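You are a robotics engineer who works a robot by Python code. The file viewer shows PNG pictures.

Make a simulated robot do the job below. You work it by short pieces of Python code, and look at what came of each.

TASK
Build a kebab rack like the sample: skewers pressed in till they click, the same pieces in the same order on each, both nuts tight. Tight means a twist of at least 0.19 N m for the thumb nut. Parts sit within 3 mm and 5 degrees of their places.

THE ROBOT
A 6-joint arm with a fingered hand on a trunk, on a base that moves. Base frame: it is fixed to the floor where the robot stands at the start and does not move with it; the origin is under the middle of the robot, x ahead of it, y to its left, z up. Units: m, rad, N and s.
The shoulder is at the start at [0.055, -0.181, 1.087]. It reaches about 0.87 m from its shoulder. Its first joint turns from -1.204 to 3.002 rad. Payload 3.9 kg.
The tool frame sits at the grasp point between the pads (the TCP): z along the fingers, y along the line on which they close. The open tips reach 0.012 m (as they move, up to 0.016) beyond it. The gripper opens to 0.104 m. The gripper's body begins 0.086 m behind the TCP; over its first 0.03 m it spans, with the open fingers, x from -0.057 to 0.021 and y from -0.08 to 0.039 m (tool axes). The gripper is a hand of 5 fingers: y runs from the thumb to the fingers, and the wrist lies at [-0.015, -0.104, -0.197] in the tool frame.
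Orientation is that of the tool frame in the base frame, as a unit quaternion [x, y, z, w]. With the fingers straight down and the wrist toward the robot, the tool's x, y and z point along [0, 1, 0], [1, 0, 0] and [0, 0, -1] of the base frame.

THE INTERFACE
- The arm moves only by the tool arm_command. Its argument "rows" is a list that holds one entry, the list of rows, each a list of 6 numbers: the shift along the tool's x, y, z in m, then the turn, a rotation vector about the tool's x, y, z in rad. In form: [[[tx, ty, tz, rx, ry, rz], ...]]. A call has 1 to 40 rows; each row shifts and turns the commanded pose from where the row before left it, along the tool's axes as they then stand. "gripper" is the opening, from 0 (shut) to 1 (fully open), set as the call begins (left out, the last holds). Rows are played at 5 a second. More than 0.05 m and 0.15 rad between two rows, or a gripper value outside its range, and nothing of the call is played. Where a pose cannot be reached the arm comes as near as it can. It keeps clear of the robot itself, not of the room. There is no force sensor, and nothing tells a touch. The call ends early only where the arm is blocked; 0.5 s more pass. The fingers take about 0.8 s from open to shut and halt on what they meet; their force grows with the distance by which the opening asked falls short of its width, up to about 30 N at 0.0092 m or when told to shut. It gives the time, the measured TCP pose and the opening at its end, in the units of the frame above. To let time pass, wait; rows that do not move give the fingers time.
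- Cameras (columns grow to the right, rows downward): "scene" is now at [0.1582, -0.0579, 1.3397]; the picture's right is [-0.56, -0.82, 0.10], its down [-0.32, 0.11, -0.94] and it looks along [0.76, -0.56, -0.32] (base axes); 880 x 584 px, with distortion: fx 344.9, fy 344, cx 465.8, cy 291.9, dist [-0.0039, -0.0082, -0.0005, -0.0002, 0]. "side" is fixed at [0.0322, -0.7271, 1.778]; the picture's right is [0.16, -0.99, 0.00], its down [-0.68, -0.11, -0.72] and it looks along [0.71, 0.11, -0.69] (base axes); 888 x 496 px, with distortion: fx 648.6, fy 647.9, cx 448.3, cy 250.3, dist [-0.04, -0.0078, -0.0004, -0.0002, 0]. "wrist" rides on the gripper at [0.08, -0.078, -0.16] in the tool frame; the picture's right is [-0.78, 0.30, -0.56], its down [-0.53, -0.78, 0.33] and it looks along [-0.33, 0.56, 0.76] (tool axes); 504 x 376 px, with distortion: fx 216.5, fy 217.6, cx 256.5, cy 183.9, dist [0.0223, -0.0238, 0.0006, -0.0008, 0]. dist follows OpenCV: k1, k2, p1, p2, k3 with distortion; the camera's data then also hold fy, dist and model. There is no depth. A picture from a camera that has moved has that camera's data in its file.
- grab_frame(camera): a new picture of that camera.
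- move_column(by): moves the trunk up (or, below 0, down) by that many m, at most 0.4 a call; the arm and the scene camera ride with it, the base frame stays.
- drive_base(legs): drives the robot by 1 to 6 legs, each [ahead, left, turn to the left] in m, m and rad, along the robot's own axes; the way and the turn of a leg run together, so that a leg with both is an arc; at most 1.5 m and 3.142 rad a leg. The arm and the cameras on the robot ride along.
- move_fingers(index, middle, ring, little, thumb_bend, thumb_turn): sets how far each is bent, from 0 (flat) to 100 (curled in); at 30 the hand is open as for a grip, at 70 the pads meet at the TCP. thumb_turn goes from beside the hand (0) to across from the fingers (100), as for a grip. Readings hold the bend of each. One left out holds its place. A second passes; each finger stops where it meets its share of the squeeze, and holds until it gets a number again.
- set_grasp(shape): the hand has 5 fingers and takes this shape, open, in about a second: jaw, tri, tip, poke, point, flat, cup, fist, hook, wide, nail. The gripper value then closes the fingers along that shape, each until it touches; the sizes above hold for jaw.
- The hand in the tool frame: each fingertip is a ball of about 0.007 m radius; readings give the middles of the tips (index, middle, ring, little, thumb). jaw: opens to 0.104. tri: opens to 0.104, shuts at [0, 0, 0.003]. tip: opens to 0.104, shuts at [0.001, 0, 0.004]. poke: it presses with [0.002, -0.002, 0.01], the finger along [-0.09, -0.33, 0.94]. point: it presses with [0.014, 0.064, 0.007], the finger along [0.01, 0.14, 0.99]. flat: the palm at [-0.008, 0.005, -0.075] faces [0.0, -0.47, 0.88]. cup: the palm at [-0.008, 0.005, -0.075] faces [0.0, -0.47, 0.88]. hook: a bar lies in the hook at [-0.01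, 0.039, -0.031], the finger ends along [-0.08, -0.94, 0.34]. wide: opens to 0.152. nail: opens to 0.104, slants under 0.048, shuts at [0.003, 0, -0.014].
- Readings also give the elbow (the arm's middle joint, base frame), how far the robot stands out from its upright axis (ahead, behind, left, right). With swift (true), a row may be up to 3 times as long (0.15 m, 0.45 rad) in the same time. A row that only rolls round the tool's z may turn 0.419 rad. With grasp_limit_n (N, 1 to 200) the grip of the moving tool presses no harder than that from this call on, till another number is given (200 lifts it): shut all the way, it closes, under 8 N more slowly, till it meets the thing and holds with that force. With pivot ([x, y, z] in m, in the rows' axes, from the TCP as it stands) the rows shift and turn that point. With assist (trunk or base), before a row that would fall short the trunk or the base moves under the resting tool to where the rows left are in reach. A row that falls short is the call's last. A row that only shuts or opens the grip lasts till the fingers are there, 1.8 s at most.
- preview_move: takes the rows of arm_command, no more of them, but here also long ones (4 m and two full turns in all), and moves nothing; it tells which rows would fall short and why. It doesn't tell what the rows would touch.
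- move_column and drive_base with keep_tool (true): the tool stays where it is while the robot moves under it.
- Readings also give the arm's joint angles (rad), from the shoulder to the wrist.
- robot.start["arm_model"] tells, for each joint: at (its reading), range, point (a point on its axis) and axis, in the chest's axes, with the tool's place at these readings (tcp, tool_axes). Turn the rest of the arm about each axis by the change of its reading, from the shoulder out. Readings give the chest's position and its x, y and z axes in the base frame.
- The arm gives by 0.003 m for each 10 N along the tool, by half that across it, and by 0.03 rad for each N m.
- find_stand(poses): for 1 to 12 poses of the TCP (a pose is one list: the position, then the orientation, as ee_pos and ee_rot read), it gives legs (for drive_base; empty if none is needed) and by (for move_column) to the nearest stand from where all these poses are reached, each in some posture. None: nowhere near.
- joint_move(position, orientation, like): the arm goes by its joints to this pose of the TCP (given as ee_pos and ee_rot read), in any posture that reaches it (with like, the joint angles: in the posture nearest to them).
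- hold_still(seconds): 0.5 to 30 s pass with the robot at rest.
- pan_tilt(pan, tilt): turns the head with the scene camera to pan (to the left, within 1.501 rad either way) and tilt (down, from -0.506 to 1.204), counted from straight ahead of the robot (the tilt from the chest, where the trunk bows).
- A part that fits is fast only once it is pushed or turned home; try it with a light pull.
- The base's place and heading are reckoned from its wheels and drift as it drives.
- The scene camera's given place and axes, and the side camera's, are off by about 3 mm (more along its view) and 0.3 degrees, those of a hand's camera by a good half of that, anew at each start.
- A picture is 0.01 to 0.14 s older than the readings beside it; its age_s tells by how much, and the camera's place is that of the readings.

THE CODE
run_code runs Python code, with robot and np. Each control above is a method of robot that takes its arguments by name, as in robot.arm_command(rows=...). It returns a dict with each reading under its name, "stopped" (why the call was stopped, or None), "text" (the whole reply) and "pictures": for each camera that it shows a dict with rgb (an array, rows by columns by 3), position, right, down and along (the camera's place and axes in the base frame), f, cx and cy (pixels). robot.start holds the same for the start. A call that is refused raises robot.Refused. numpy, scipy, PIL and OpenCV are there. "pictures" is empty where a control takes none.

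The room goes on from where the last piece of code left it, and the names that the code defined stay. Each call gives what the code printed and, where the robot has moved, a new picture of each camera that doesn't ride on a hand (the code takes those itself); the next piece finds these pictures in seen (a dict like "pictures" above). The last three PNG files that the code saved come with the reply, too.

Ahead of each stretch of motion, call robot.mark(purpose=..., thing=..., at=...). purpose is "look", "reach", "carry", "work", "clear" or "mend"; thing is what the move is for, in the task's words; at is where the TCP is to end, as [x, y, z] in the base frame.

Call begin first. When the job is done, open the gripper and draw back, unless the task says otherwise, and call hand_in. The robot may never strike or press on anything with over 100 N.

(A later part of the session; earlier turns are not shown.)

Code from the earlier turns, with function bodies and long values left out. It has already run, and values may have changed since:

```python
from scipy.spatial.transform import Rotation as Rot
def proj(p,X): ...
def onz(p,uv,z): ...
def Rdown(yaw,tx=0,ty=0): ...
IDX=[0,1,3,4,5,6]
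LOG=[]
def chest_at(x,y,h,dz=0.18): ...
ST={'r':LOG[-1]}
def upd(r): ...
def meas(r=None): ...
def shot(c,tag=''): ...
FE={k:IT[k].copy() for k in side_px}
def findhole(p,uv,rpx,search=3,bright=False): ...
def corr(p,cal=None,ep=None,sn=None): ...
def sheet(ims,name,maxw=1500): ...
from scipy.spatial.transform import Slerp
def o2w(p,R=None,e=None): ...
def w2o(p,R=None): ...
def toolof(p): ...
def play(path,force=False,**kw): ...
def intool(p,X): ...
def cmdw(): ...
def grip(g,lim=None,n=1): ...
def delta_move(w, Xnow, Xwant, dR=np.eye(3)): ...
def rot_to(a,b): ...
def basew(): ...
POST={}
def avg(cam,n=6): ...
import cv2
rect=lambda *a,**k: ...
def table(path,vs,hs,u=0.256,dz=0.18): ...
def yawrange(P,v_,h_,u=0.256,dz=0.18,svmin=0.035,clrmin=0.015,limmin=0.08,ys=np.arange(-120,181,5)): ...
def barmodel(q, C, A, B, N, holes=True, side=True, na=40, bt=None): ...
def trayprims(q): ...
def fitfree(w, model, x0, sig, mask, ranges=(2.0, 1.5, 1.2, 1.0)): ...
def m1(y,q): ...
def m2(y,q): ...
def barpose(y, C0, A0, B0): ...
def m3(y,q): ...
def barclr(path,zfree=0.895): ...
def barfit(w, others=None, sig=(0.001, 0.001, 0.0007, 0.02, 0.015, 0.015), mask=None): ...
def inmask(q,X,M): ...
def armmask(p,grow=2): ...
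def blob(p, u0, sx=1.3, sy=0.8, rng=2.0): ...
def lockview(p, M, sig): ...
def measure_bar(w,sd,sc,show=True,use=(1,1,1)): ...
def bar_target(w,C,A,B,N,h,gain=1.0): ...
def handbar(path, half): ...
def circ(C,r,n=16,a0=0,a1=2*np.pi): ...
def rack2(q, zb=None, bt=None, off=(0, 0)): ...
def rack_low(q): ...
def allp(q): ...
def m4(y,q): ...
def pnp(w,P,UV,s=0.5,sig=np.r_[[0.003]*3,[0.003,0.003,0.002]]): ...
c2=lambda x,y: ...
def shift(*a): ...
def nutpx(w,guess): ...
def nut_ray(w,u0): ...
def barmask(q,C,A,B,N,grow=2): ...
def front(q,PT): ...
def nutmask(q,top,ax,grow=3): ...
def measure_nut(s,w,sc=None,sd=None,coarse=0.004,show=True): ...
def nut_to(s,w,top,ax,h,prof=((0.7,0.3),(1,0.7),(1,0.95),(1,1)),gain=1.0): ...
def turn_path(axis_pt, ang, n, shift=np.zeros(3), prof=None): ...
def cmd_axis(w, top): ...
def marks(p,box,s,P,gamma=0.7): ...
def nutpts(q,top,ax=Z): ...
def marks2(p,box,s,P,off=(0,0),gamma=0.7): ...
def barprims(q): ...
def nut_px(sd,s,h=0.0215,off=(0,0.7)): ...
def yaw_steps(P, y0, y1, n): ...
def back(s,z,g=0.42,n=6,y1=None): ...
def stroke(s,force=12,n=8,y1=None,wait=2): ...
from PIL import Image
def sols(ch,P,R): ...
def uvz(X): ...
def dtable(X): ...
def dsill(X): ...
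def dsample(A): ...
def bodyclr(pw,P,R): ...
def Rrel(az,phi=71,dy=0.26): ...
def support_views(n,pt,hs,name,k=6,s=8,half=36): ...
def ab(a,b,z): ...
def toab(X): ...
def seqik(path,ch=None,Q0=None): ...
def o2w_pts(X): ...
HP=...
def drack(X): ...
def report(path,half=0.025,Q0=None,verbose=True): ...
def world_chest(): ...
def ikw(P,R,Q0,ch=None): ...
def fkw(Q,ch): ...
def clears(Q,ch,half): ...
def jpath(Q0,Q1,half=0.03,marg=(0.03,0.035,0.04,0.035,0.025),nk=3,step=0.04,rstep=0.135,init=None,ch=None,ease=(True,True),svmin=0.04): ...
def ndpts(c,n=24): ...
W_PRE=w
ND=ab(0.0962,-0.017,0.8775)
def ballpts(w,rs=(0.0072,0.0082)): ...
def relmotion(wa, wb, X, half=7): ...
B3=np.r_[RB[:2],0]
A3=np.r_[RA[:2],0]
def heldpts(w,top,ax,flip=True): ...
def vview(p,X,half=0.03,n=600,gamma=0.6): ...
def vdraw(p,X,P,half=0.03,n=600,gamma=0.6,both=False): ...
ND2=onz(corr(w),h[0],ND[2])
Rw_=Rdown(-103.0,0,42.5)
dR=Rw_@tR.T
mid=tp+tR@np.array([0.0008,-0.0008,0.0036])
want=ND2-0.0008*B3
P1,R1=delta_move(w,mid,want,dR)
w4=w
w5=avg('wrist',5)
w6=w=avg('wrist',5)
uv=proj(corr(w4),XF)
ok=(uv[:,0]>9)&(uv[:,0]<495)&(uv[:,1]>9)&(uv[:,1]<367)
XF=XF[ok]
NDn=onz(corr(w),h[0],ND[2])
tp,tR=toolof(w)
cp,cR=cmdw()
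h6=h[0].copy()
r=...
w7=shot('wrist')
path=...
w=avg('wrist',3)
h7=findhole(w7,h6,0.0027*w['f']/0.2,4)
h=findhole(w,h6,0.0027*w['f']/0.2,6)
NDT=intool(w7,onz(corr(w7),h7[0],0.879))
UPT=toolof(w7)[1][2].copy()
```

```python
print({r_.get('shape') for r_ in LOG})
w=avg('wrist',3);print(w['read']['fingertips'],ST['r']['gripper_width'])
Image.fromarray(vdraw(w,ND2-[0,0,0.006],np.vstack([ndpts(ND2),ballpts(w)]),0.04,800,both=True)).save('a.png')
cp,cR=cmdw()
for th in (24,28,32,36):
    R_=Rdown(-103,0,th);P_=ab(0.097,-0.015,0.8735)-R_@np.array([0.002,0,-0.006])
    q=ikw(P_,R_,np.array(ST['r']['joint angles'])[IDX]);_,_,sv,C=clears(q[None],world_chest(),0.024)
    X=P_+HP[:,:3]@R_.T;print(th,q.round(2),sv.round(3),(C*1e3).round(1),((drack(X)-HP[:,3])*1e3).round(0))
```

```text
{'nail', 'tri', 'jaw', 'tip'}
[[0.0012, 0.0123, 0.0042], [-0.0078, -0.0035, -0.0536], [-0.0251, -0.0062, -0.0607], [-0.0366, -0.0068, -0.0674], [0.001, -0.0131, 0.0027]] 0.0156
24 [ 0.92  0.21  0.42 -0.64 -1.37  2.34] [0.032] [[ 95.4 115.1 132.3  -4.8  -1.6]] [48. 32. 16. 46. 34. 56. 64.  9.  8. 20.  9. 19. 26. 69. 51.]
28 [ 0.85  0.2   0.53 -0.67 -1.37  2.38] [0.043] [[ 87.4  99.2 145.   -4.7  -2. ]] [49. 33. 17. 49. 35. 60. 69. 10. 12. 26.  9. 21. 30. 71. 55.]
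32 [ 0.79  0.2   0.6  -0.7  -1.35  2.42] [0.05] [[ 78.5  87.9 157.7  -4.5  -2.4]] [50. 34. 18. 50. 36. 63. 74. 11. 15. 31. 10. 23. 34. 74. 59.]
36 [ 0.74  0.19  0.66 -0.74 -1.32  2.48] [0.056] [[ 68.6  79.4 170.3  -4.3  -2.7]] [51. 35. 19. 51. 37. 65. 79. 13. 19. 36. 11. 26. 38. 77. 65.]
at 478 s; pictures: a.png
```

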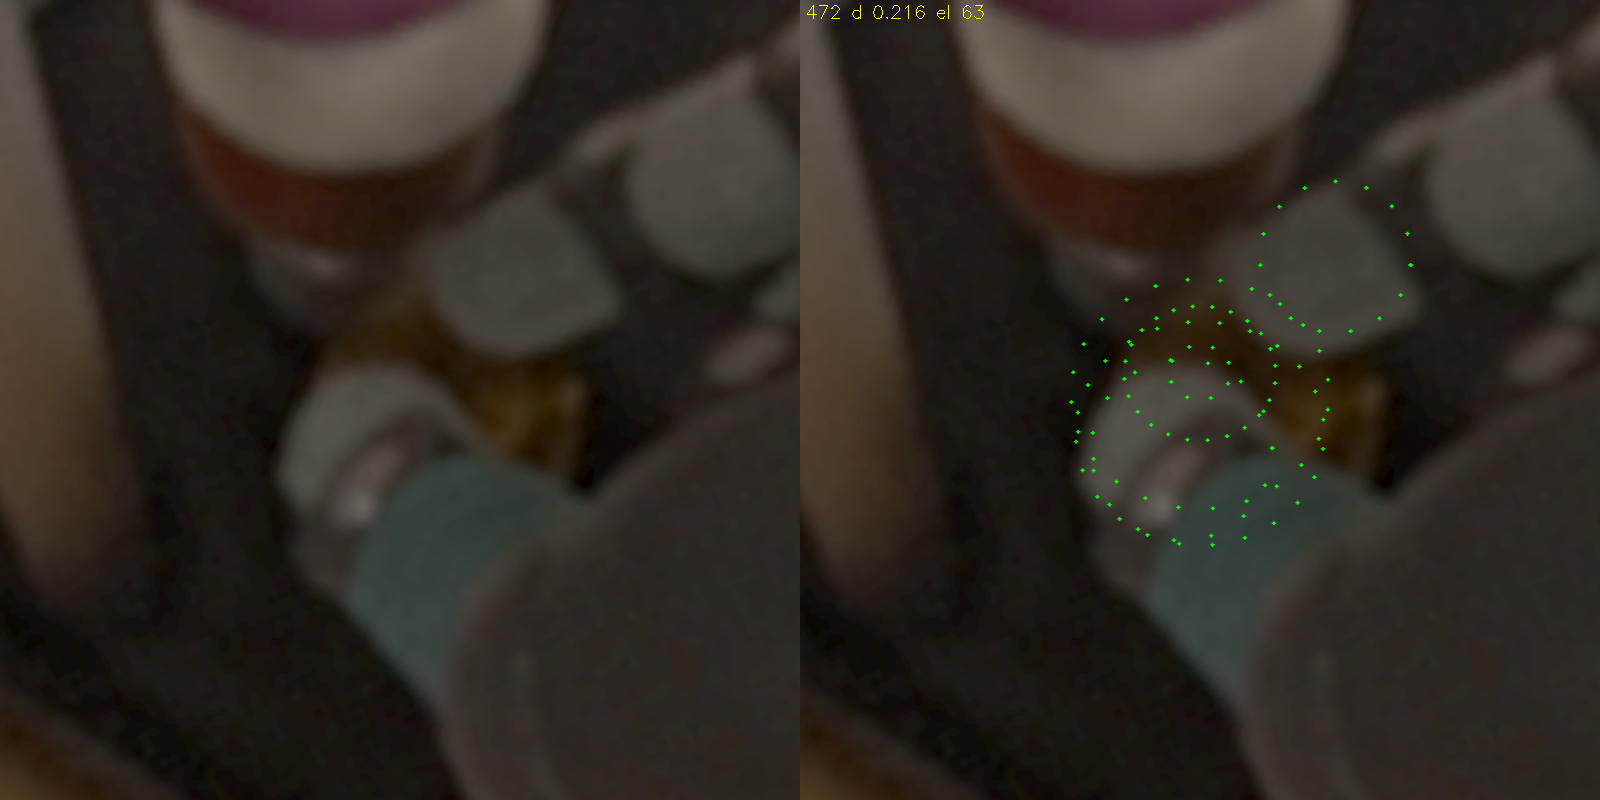

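```python
w=avg('wrist',16);sd=avg('side',8);sc=avg('scene',8)
tp,tR=toolof(w);C_=tp+tR@np.array([0.001,0,0.004])
def enh(p,X,half,n,gain,gamma=0.8):
    q=corr(p);v=np.array(X)-q['position'];d=np.linalg.norm(v);v/=d;e1=np.cross(v,[0,0,1.]);e1/=np.linalg.norm(e1);e2=np.cross(v,e1)
    g=np.linspace(-half,half,n);P=np.array(X)+g[None,:,None]*e1+g[:,None,None]*e2;uv=proj(q,P.reshape(-1,3)).reshape(n,n,2).astype(np.float32)
    f=p['rgbf'] if 'rgbf' in p else p['rgb'].astype(np.float32);f=f+1.0*(f-cv2.GaussianBlur(f,(0,0),1.0))
    im=cv2.remap(f.astype(np.float32),uv[...,0],uv[...,1],cv2.INTER_CUBIC);return (np.clip(im*gain/255,0,1)**gamma*255).astype(np.uint8)
sheet([enh(w,C_,0.03,900,5.0),enh(sd,C_,0.06,900,2.2)],'a.png',1900)
for r_ in LOG:
    if r_.get('shape')=='nail': print(r_['time_s'],r_['gripper_width'],r_['fingertips'][0],r_['fingertips'][4],r_['ee_pos'])
```

```text
82.1 0.0952 [-0.001, 0.0546, 0.0037] [0.0001, -0.0566, 0.002] [1.0163, -0.3296, 0.8943]
84.3 0.0183 [0.0028, 0.0164, -0.0133] [0.0016, -0.0166, -0.0156] [1.0163, -0.3296, 0.8943]
85.4 0.0182 [0.0028, 0.0164, -0.0133] [0.0016, -0.0166, -0.0156] [1.0129, -0.3342, 0.866]
86.5 0.0185 [0.0032, 0.015, -0.0148] [0.0016, -0.0166, -0.0156] [1.0144, -0.3349, 0.8612]
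88.2 0.0038 [0.0037, 0.0061, -0.0148] [0.0023, -0.0115, -0.0157] [1.0133, -0.3349, 0.8577]
89.2 0.0017 [0.0037, 0.005, -0.0143] [0.0031, -0.0104, -0.0147] [1.012, -0.3338, 0.8782]
90.5 0.0017 [0.0037, 0.005, -0.0143] [0.0027, -0.0101, -0.0166] [1.013, -0.3314, 0.8989]
92.3 0.0007 [0.0037, 0.005, -0.0143] [0.0034, -0.0102, -0.0147] [1.0172, -0.2983, 0.941]
94.4 0.0 [0.0037, 0.005, -0.0143] [0.0018, -0.01, -0.0154] [1.0182, -0.2538, 0.9697]
96.6 0.0 [0.0037, 0.005, -0.0143] [0.0018, -0.01, -0.0154] [0.9925, -0.3706, 0.9627]
97.6 0.0 [0.0037, 0.005, -0.0143] [0.0018, -0.01, -0.0154] [0.9947, -0.3664, 0.9627]
98.4 0.0 [0.0037, 0.005, -0.0143] [0.0018, -0.01, -0.0154] [0.9939, -0.369, 0.9596]
99.2 0.0 [0.0037, 0.005, -0.0143] [0.0018, -0.01, -0.0154] [0.9923, -0.3696, 0.9551]
100.3 0.0 [0.0037, 0.005, -0.0143] [0.0018, -0.01, -0.0154] [0.9935, -0.3664, 0.9462]
101.9 0.0 [0.0037, 0.005, -0.0143] [0.0018, -0.01, -0.0154] [0.9932, -0.3674, 0.9389]
103.2 0.0 [0.0049, 0.0043, -0.0126] [0.0041, -0.01, -0.0141] [0.9938, -0.366, 0.9439]
104.7 0.0228 [0.0038, 0.0193, -0.0129] [0.0023, -0.0206, -0.0155] [0.9935, -0.3645, 0.9472]
107.4 0.0228 [0.0038, 0.0193, -0.0129] [0.0023, -0.0206, -0.0155] [0.9647, -0.3698, 1.0353]
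118.2 0.094 [0.0003, 0.0519, 0.0039] [0.0011, -0.056, 0.0022] [0.6721, -0.453, 0.9617]
119.8 0.0208 [0.0032, 0.016, -0.0122] [0.0013, -0.0182, -0.0156] [0.671, -0.4574, 0.951]
121.4 0.0001 [0.0037, 0.0051, -0.0139] [0.0034, -0.0114, -0.0152] [0.6711, -0.4576, 0.951]
122.2 0.0001 [0.0042, 0.0041, -0.013] [0.0034, -0.0114, -0.0152] [0.6709, -0.458, 0.9568]
124.9 0.0001 [0.0042, 0.0041, -0.013] [0.0033, -0.011, -0.0155] [0.7988, -0.5426, 1.0234]
126.2 0.0001 [0.0042, 0.0041, -0.013] [0.0033, -0.011, -0.0155] [0.8935, -0.4114, 1.0234]
128.8 0.0001 [0.0045, 0.0038, -0.0128] [0.0033, -0.011, -0.0155] [1.0154, -0.2529, 0.9708]
130.3 0.0001 [0.0045, 0.0038, -0.0128] [0.0033, -0.011, -0.0155] [1.0131, -0.252, 0.9678]
131.2 0.0001 [0.0047, 0.0041, -0.0126] [0.0025, -0.0099, -0.0135] [1.0151, -0.2529, 0.9678]
132.2 0.0001 [0.0047, 0.0041, -0.0126] [0.0025, -0.0099, -0.0135] [1.0129, -0.2542, 0.9655]
133.3 0.0001 [0.0047, 0.0041, -0.0126] [0.0025, -0.0099, -0.0135] [1.0121, -0.2543, 0.9616]
134.4 0.0001 [0.0047, 0.0041, -0.0126] [0.0025, -0.0099, -0.0135] [1.0135, -0.2532, 0.9546]
135.9 0.0001 [0.0052, 0.0039, -0.0137] [0.0021, -0.0123, -0.0156] [1.0139, -0.2526, 0.951]
137.1 0.0001 [0.0038, 0.0047, -0.013] [0.0034, -0.0121, -0.0139] [1.0133, -0.2522, 0.9569]
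139.4 0.0207 [0.0023, 0.0181, -0.0126] [0.0018, -0.0187, -0.0145] [0.9984, -0.2859, 1.0295]
140.9 0.0207 [0.0023, 0.0181, -0.0126] [0.0018, -0.0187, -0.0145] [0.8903, -0.5022, 1.0294]
143.8 0.0141 [0.0036, 0.0161, -0.0125] [0.0022, -0.0147, -0.014] [0.619, -0.4475, 0.9935]
145.3 0.0141 [0.0036, 0.0161, -0.0125] [0.0022, -0.0147, -0.014] [0.6202, -0.4454, 0.9491]
145.7 0.0141 [0.0036, 0.0161, -0.0125] [0.0022, -0.0147, -0.014] [0.6209, -0.4442, 0.9499]
147.0 0.0032 [0.0048, 0.0061, -0.0134] [0.0032, -0.0107, -0.016] [0.6209, -0.4444, 0.9497]
148.2 0.0008 [0.0033, 0.005, -0.0122] [0.0031, -0.0108, -0.0152] [0.6201, -0.4458, 0.9573]
151.1 0.0 [0.0056, 0.0051, -0.0129] [0.0034, -0.0099, -0.0145] [0.7866, -0.5858, 1.0337]
152.4 0.0 [0.0053, 0.004, -0.0136] [0.002, -0.0109, -0.0149] [0.9263, -0.3986, 1.0356]
154.9 0.0 [0.0053, 0.004, -0.0136] [0.0028, -0.0099, -0.0151] [1.0029, -0.3084, 0.9721]
155.8 0.0 [0.0046, 0.0047, -0.0145] [0.0033, -0.0104, -0.0144] [1.0045, -0.3116, 0.967]
156.6 0.0 [0.0046, 0.0047, -0.0145] [0.0033, -0.0104, -0.0144] [1.0009, -0.3117, 0.9667]
157.6 0.0 [0.0046, 0.0047, -0.0145] [0.0033, -0.0104, -0.0144] [1.0008, -0.3123, 0.9613]
158.8 0.0 [0.0046, 0.0047, -0.0145] [0.0033, -0.0104, -0.0144] [1.0032, -0.3083, 0.9542]
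160.3 0.0 [0.0046, 0.0054, -0.0129] [0.0019, -0.0105, -0.0162] [1.004, -0.3078, 0.9499]
161.6 0.0 [0.0046, 0.0054, -0.0129] [0.0023, -0.01, -0.0146] [1.0029, -0.3101, 0.9552]
165.3 0.0208 [0.0026, 0.0187, -0.0137] [0.0032, -0.0176, -0.0148] [0.8939, -0.5386, 0.9218]
at 478 s; pictures: a.png
```

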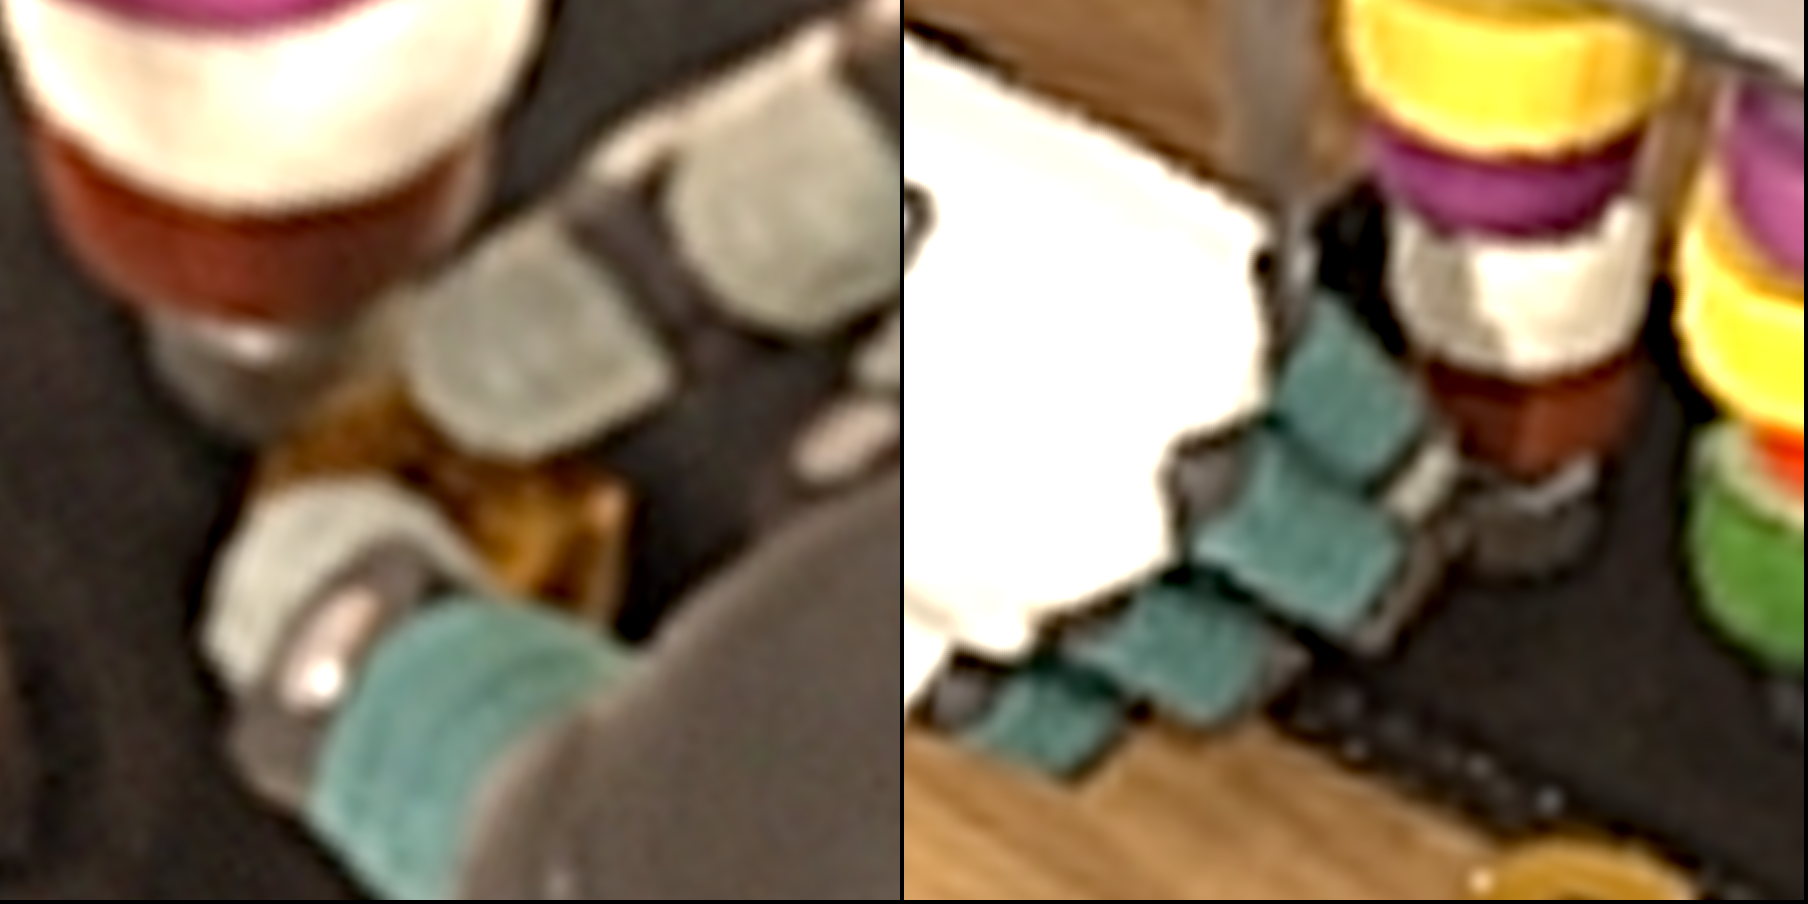

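```python
def nutsurf(n=36):
    a=np.linspace(0,2*np.pi,n,endpoint=False);prof=[(0.003,0),(0.0075,0),(0.0075,-0.0045),(0.012,-0.0045),(0.013,-0.0055),(0.013,-0.012),(0.012,-0.013),(0.003,-0.013)]
    return [np.c_[r_*np.cos(a),r_*np.sin(a),np.full(n,z+0.0085)] for r_,z in prof]
NS=nutsurf()
def nutsd(P):
    # signed distance to the nut (origin in the head's middle, +z to the collar)
    r=np.hypot(P[...,0],P[...,1]);z=P[...,2]
    def cyl(R_,z0,z1):
        dr=r-R_;dz=np.maximum(z0-z,z-z1);return np.minimum(np.maximum(dr,dz),0)+np.hypot(np.maximum(dr,0),np.maximum(dz,0))
    return np.minimum(cyl(0.013,-0.0045,0.004),cyl(0.0075,0,0.0085))
class VV:
    def __init__(s,p,X,half,n):
        s.q=q=corr(p);v=np.array(X)-q['position'];s.d=np.linalg.norm(v);s.v=v/s.d;e1=np.cross(s.v,[0,0,1.]);s.e1=e1/np.linalg.norm(e1);s.e2=np.cross(s.v,s.e1);s.half=half;s.n=n
    def mp(s,Y):
        r=np.atleast_2d(Y)-s.q['position'];r=r*s.d/(r@s.v)[:,None]-s.d*s.v;return np.c_[(r@s.e1+s.half),(r@s.e2+s.half)]/(2*s.half)*(s.n-1)
N=150;vv=VV(w,C_,0.03,N);im=enh(w,C_,0.03,N,5.0).astype(float)
brass=np.zeros((N,N),np.uint8);cv2.fillPoly(brass,[(np.array([(245,495),(275,440),(330,385),(360,315),(405,285),(405,380),(440,435),(520,460),(575,450),(628,490),(620,560),(612,625),(500,595),(455,520),(400,480),(320,475)])/6).astype(np.int32)],1)
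dc=np.zeros((N,N),np.uint8)
cv2.fillPoly(dc,[(np.array([(405,300),(470,240),(550,215),(610,290),(675,365),(600,440),(520,460),(440,435),(405,380)])/6).astype(np.int32),(np.array([(205,640),(235,540),(290,480),(400,480),(455,520),(500,595),(640,655),(900,480),(900,900),(380,900),(235,760)])/6).astype(np.int32)],1)
tips=tp+np.array([[0.0012,0.0123,0.0042],[0.001,-0.0131,0.0027]])@tR.T
def render(c,ax):
    Rn=rot_to(np.array([0,0,1.]),ax);m=np.zeros((N,N),np.uint8)
    for grp in((0,1,2),(3,4,5,6)):
        uv=vv.mp(np.vstack([NS[k] for k in grp])@Rn.T+c);cv2.fillConvexPoly(m,cv2.convexHull((uv*16).astype(np.int32)),1,8,4)
    return m,Rn
def cost(x):
    ax=np.array([np.sin(x[3])*np.cos(x[4]),np.sin(x[3])*np.sin(x[4]),np.cos(x[3])]);c=C_+x[:3]*1e-3
    m,Rn=render(c,ax);e=((m!=brass)&(dc==0)).sum()*0.16
    d=(nutsd((tips-c)@Rn)-[0.0072,0.0080])*1e3;low=(np.vstack(NS)@Rn.T+c)[:,2].min()
    return e+(np.maximum(np.abs(d+1.2)-0.8,0)**2).sum()*6+max(0,0.865-low)**2*6e6
from scipy.optimize import differential_evolution
out=[]
for sd_ in range(8):
    r=differential_evolution(cost,[(-10,10),(-10,10),(-16,8),(0,np.pi),(-np.pi,np.pi)],seed=sd_,popsize=12,maxiter=50,polish=False,tol=1e-3);x=r.x
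    ax=np.array([np.sin(x[3])*np.cos(x[4]),np.sin(x[3])*np.sin(x[4]),np.cos(x[3])]);c=C_+x[:3]*1e-3;m,Rn=render(c,ax)
    print(round(r.fun,1),'c ab',toab(c).round(4),'axis a,b,z',np.array([ax@A3,ax@B3,ax[2]]).round(2),'tool',(ax@tR).round(2),'tips in nut',(((tips-c)@Rn)*1e3).round(1).tolist(),'low',(np.vstack(NS)@Rn.T+c)[:,2].min().round(4));out.append((r.fun,c,ax,Rn))
out.sort(key=lambda t:t[0]);ims=[];v2=VV(w,C_,0.03,600)
for f_,c,ax,Rn in out[:6]:
    im=enh(w,C_,0.03,600,5.0).copy()
    for k,col in((1,(0,255,255)),(2,(0,150,255)),(4,(0,255,0)),(5,(255,0,255))): cv2.polylines(im,[(v2.mp(NS[k]@Rn.T+c)*16).astype(np.int32)],True,col,1,cv2.LINE_AA,4)
    ims.append(im)
sheet(ims,'a.png',1900)
```

```text
27.8 c ab [ 0.093  -0.0199  0.8772] axis a,b,z [ 0.55  0.58 -0.6 ] tool [-0.01 -0.59  0.81] tips in nut [[0.5, -6.9, -11.2], [-19.3, 1.3, 2.6]] low 0.8651
21.0 c ab [ 0.0959 -0.0193  0.8747] axis a,b,z [-0.23 -0.38  0.9 ] tool [ 0.34  0.25 -0.91] tips in nut [[2.4, -9.3, 14.1], [6.2, 15.4, 9.0]] low 0.8653
22.4 c ab [ 0.0953 -0.0192  0.875 ] axis a,b,z [-0.18 -0.38  0.91] tool [ 0.34  0.2  -0.92] tips in nut [[2.1, -9.4, 13.3], [6.1, 15.4, 9.4]] low 0.8658
20.7 c ab [ 0.0954 -0.0192  0.8745] axis a,b,z [-0.28 -0.4   0.87] tool [ 0.31  0.3  -0.9 ] tips in nut [[3.0, -8.0, 14.4], [6.4, 16.3, 8.0]] low 0.8648
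21.2 c ab [ 0.0956 -0.0193  0.8747] axis a,b,z [-0.26 -0.41  0.88] tool [ 0.31  0.28 -0.91] tips in nut [[2.9, -8.6, 14.1], [6.5, 15.9, 8.1]] low 0.865
23.7 c ab [ 0.0994 -0.021   0.8805] axis a,b,z [-0.92 -0.11 -0.36] tool [-0.28  0.93  0.23] tips in nut [[5.3, 10.3, 11.9], [0.6, 3.1, -12.1]] low 0.8673
20.8 c ab [ 0.0957 -0.0192  0.8744] axis a,b,z [-0.25 -0.38  0.89] tool [ 0.34  0.27 -0.9 ] tips in nut [[2.5, -8.7, 14.5], [6.1, 15.8, 8.8]] low 0.865
20.5 c ab [ 0.0955 -0.0192  0.8747] axis a,b,z [-0.27 -0.39  0.88] tool [ 0.32  0.3  -0.9 ] tips in nut [[2.8, -8.2, 14.3], [6.3, 16.2, 8.0]] low 0.865
at 478 s; pictures: a.png
```

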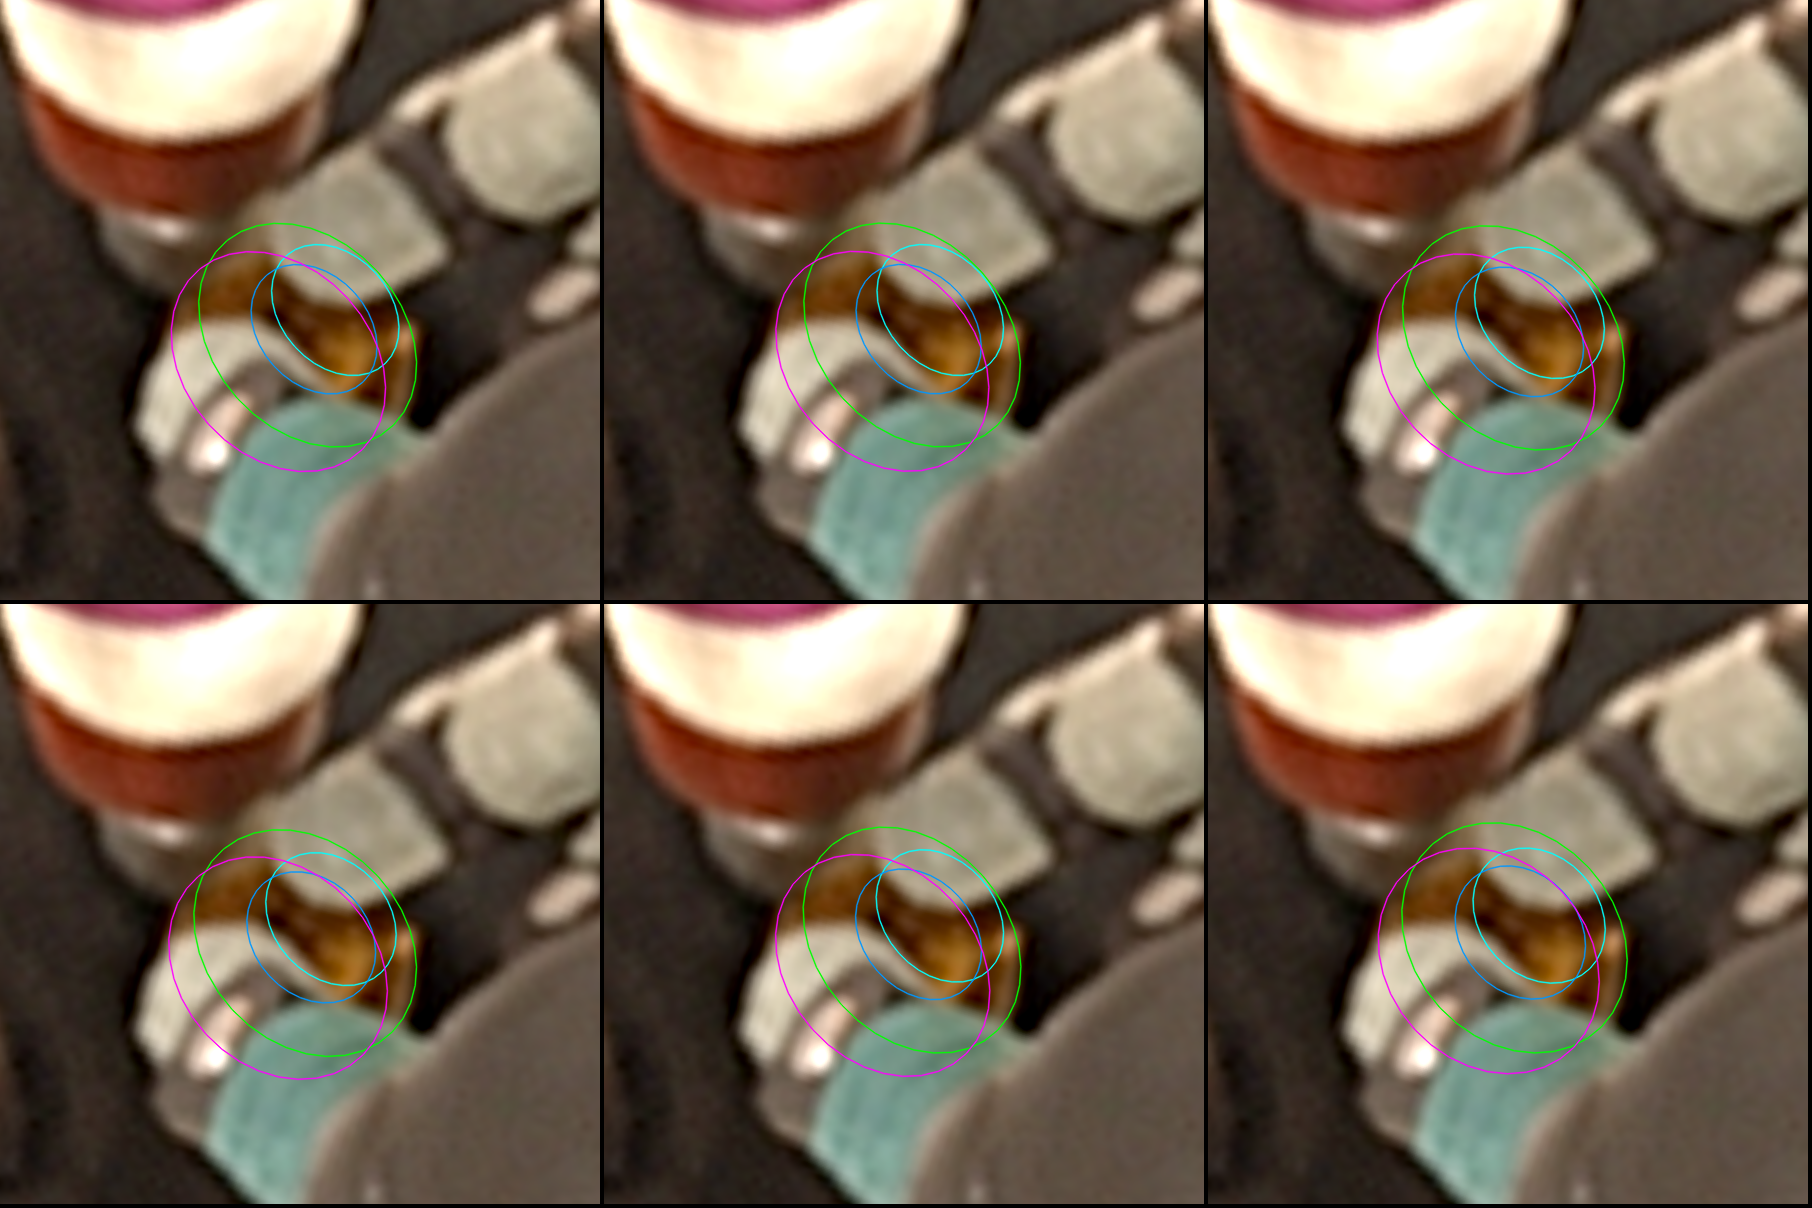

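```python
w8=w;cp,cR=cmdw()
play([w2o(cp+[0,0,z]-b*B3,cR) for z,b in((0.002,0.002),(0.006,0.006),(0.009,0.009),(0.010,0.010))],force=True)
print(ST['r']['fingertips'])
w=avg('wrist',10);sd=avg('side',6)
tp,tR=toolof(w);C_=tp+tR@np.array([0.001,0,0.004])
sheet([enh(w,C_,0.03,900,5.0),enh(sd,C_,0.06,900,2.2)],'a.png',1900)
```

```text
t=479.8 rows=4 {'err': 0.0, 'sv': 0.075, 'clr': 0.015, 'lim': 0.51, 'dq': 0.04} world [ 0.9864 -0.1773  0.8972] err mm [ 1.1  0.8 -2.5] mrad [-1.  1.  1.] w 0.0001
[[0.002, 0.0018, 0.0035], [-0.009, -0.003, -0.0559], [-0.0255, -0.0073, -0.0634], [-0.0368, -0.0068, -0.0676], [-0.0003, -0.0074, 0.0026]]
at 483 s; pictures: scene, side, a.png
```

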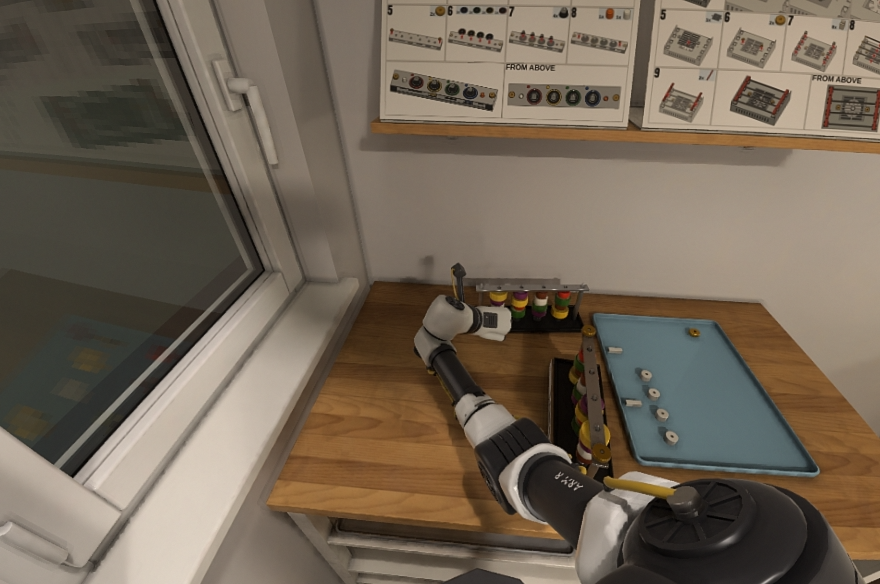

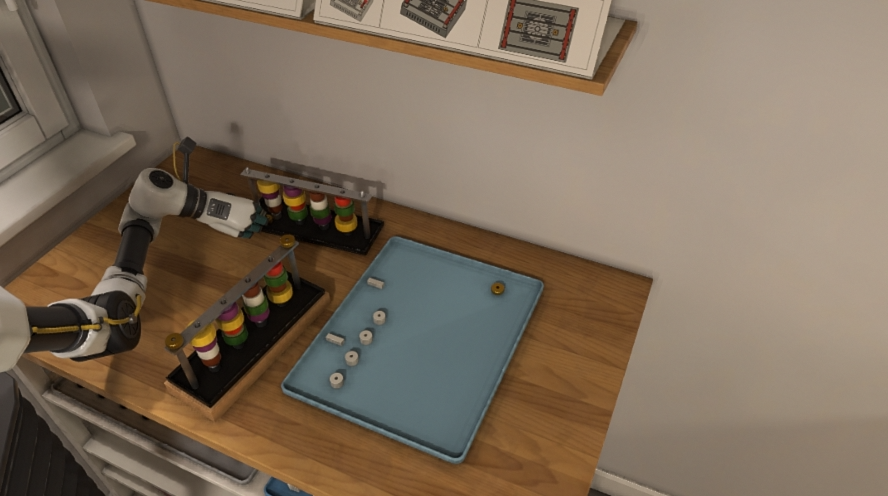

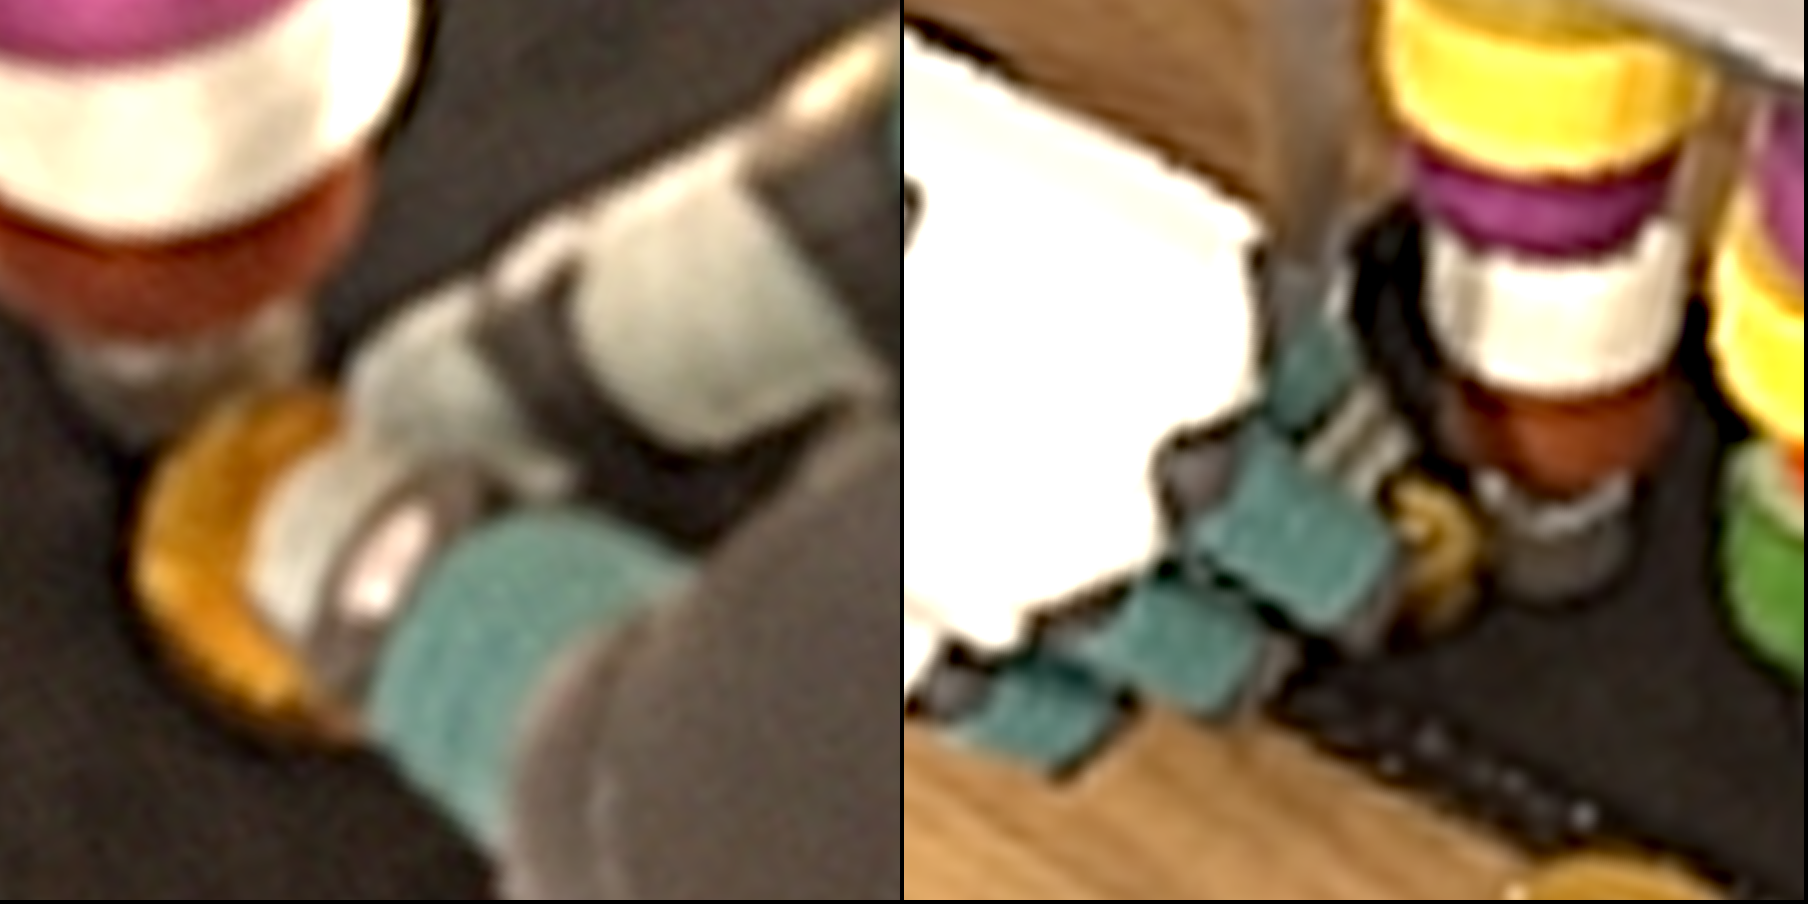

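```python
NT=np.array([0.0027,-0.0005,-0.0140])
HP_tip=HP.copy()
def rimclr(X):
    A=toab(X);return np.hypot(np.maximum(np.abs(A[:,1]+0.0445)-0.003,0),np.maximum(A[:,2]-0.8715,0))
for dz in (0.18,0.14,0.11):
  b=basew();ch=world_chest() if dz==0.18 else chest_at(b[0],b[1],np.degrees(b[2]),dz)
  for th in (18,22,26):
    R_=Rdown(-103,0,th);P_=ab(0.097,-0.016,0.874)-R_@NT
    try: q=ikw(P_,R_,np.array(ST['r']['joint angles'])[IDX],ch)
    except AssertionError: print(dz,th,'no');continue
    _,_,sv,C=clears(q[None],ch,0.024);X=P_+HP[:,:3]@R_.T
    print(dz,th,q.round(2),sv.round(3),(C[0,:3]*1e3).round(0),'rack',((drack(X)-HP[:,3])*1e3).round(0)[[2,7,8,9,10,11,12,13,14]],'rim',((rimclr(X)-HP[:,3])*1e3).round(1)[:5],'table',((X[:5,2]-0.862-HP[:5,3])*1e3).round(1))
Image.fromarray(vdraw(W_PRE,ab(0.1,-0.03,0.87),np.array([ab(a,b_,z) for a in np.linspace(0.04,0.14,11) for b_,z in((-0.0415,0.8715),(-0.0475,0.8715),(-0.0475,0.862))]),0.06,900,0.45,both=True)).save('a.png')
```

```text
0.18 18 no
0.18 22 [ 1.01  0.21  0.23 -0.65 -1.3   2.37] [0.014] [ 92. 137. 125.] rack [14.  7.  5. 17.  7. 16. 22. 63. 44.] rim [15.3  2.2  5.  18.2  8.7] table [12.6 10.4 13.1 20.7 17.7]
0.18 26 [ 0.9   0.2   0.41 -0.66 -1.33  2.38] [0.031] [ 84. 112. 137.] rack [15.  8.  8. 21.  7. 18. 26. 64. 47.] rim [14.3  0.3  3.5 16.5  6.5] table [ 9.   8.  11.8 17.2 15.2]
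0.14 18 [ 0.93  0.22  0.55 -0.57 -1.54  2.18] [0.042] [ 97. 100. 112.] rack [14.  6.  2. 12.  7. 14. 18. 63. 41.] rim [16.6  4.2  6.4 20.  10.9] table [16.1 12.8 14.3 24.1 20.2]
0.14 22 [ 0.86  0.22  0.65 -0.59 -1.53  2.21] [0.052] [ 92.  89. 125.] rack [14.  7.  5. 17.  7. 16. 22. 63. 44.] rim [15.3  2.2  5.  18.2  8.7] table [12.6 10.4 13.1 20.7 17.7]
0.14 26 [ 0.81  0.21  0.72 -0.62 -1.51  2.25] [0.06] [ 86.  82. 137.] rack [15.  8.  8. 21.  7. 18. 26. 64. 47.] rim [14.3  0.3  3.5 16.5  6.5] table [ 9.   8.  11.8 17.2 15.2]
0.11 18 [ 0.89  0.23  0.71 -0.56 -1.65  2.11] [0.057] [ 94.  83. 112.] rack [14.  6.  2. 12.  7. 14. 18. 63. 41.] rim [16.6  4.2  6.4 20.  10.9] table [16.1 12.8 14.3 24.1 20.2]
0.11 22 [ 0.84  0.23  0.8  -0.58 -1.63  2.14] [0.064] [ 82.  76. 125.] rack [14.  7.  5. 17.  7. 16. 22. 63. 44.] rim [15.3  2.2  5.  18.2  8.7] table [12.6 10.4 13.1 20.7 17.7]
0.11 26 [ 0.79  0.23  0.86 -0.61 -1.6   2.18] [0.071] [ 71.  71. 137.] rack [15.  8.  8. 21.  7. 18. 26. 64. 47.] rim [14.3  0.3  3.5 16.5  6.5] table [ 9.   8.  11.8 17.2 15.2]
at 483 s; pictures: a.png
```

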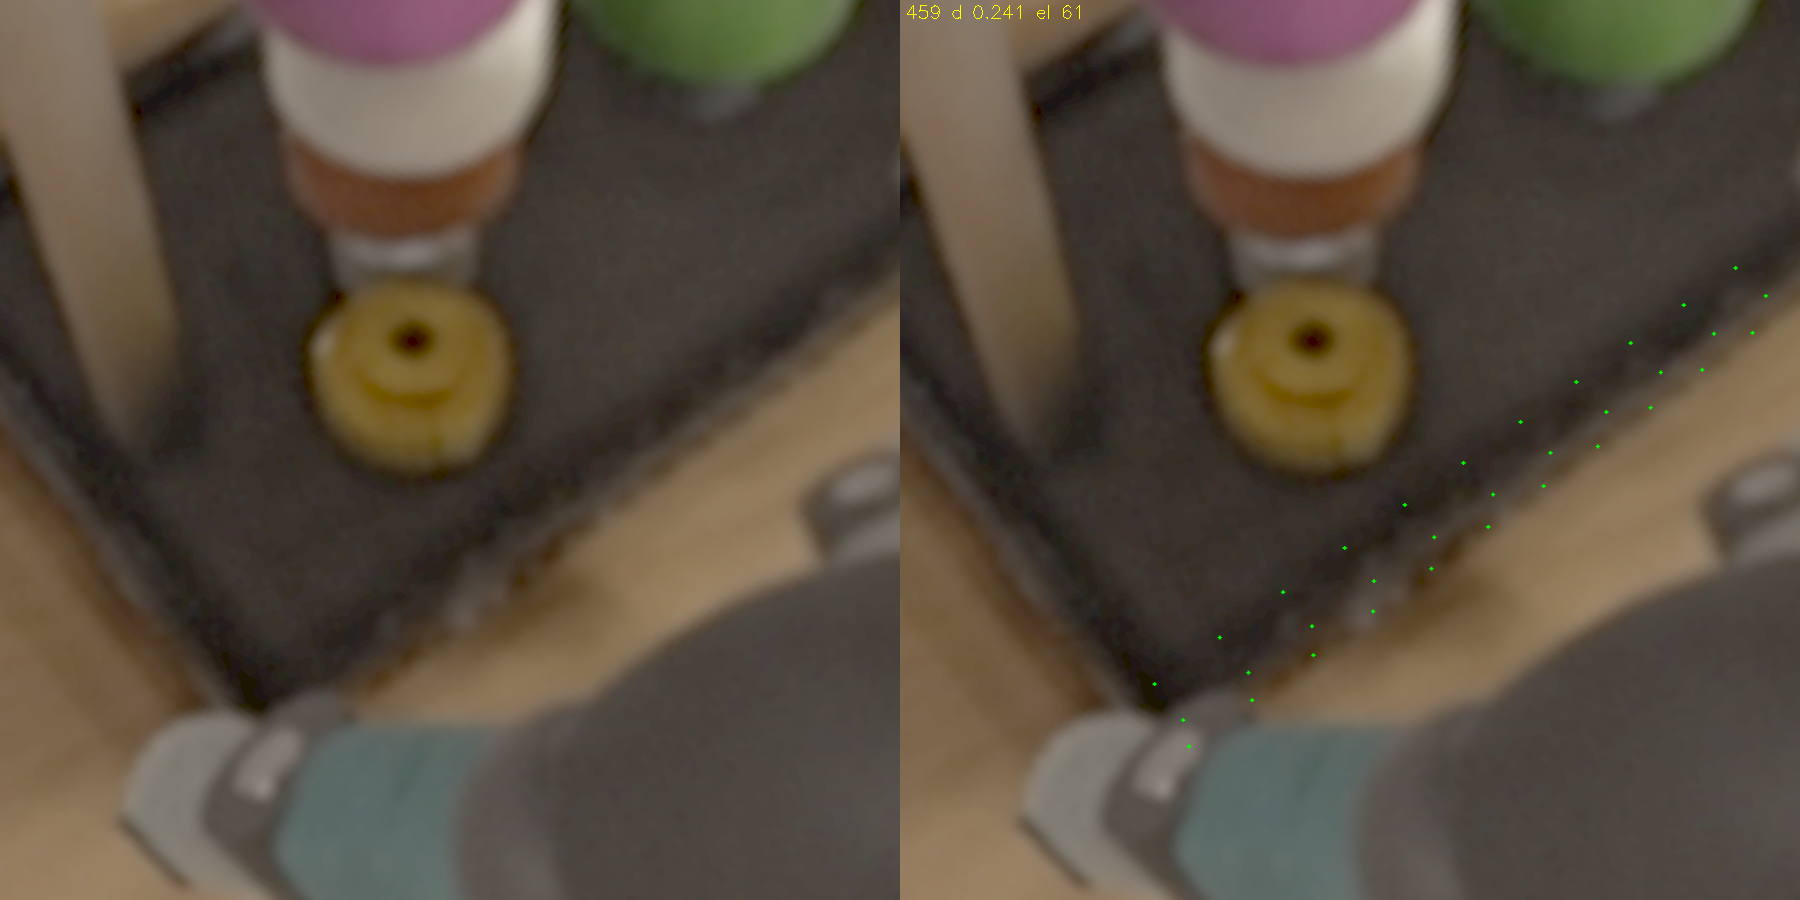

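```python
r=upd(robot.set_grasp(shape='nail'));print(r['fingertips'],o2w(meas()[0]))
w=avg('wrist',6)
h=findhole(w,proj(corr(w),ND2)[0],0.0027*w['f']/0.22,7);print(h);ND3=onz(corr(w),h[0],0.8780);print(toab(ND3))
def sockpts(k='sock1'):
    a=np.linspace(0,6.28,24);c=FE[k];return np.vstack([np.c_[c[0]+0.010*np.cos(a),c[1]+0.010*np.sin(a),np.full(24,z)] for z in (0.865,)]+[np.c_[POST['L'][0]+0.0055*np.cos(a),POST['L'][1]+0.0055*np.sin(a),np.full(24,0.865)]])
Image.fromarray(vdraw(w,ND3-[0,0,0.006],np.vstack([ndpts(ND3),sockpts()]),0.045,900,0.45,both=True)).save('a.png')
```

```text
[[-0.0001, 0.0542, 0.0037], [-0.009, -0.0034, -0.0465], [-0.0251, -0.0073, -0.0558], [-0.0361, -0.0079, -0.0609], [0.0001, -0.0568, 0.0018]] [ 0.9866 -0.1773  0.8974]
(array([240.3713, 232.7668]), np.float64(0.9767453128517417), np.float64(0.03568436770182433))
[ 0.0963 -0.0184  0.878 ]
at 486 s; pictures: scene, side, a.png
```

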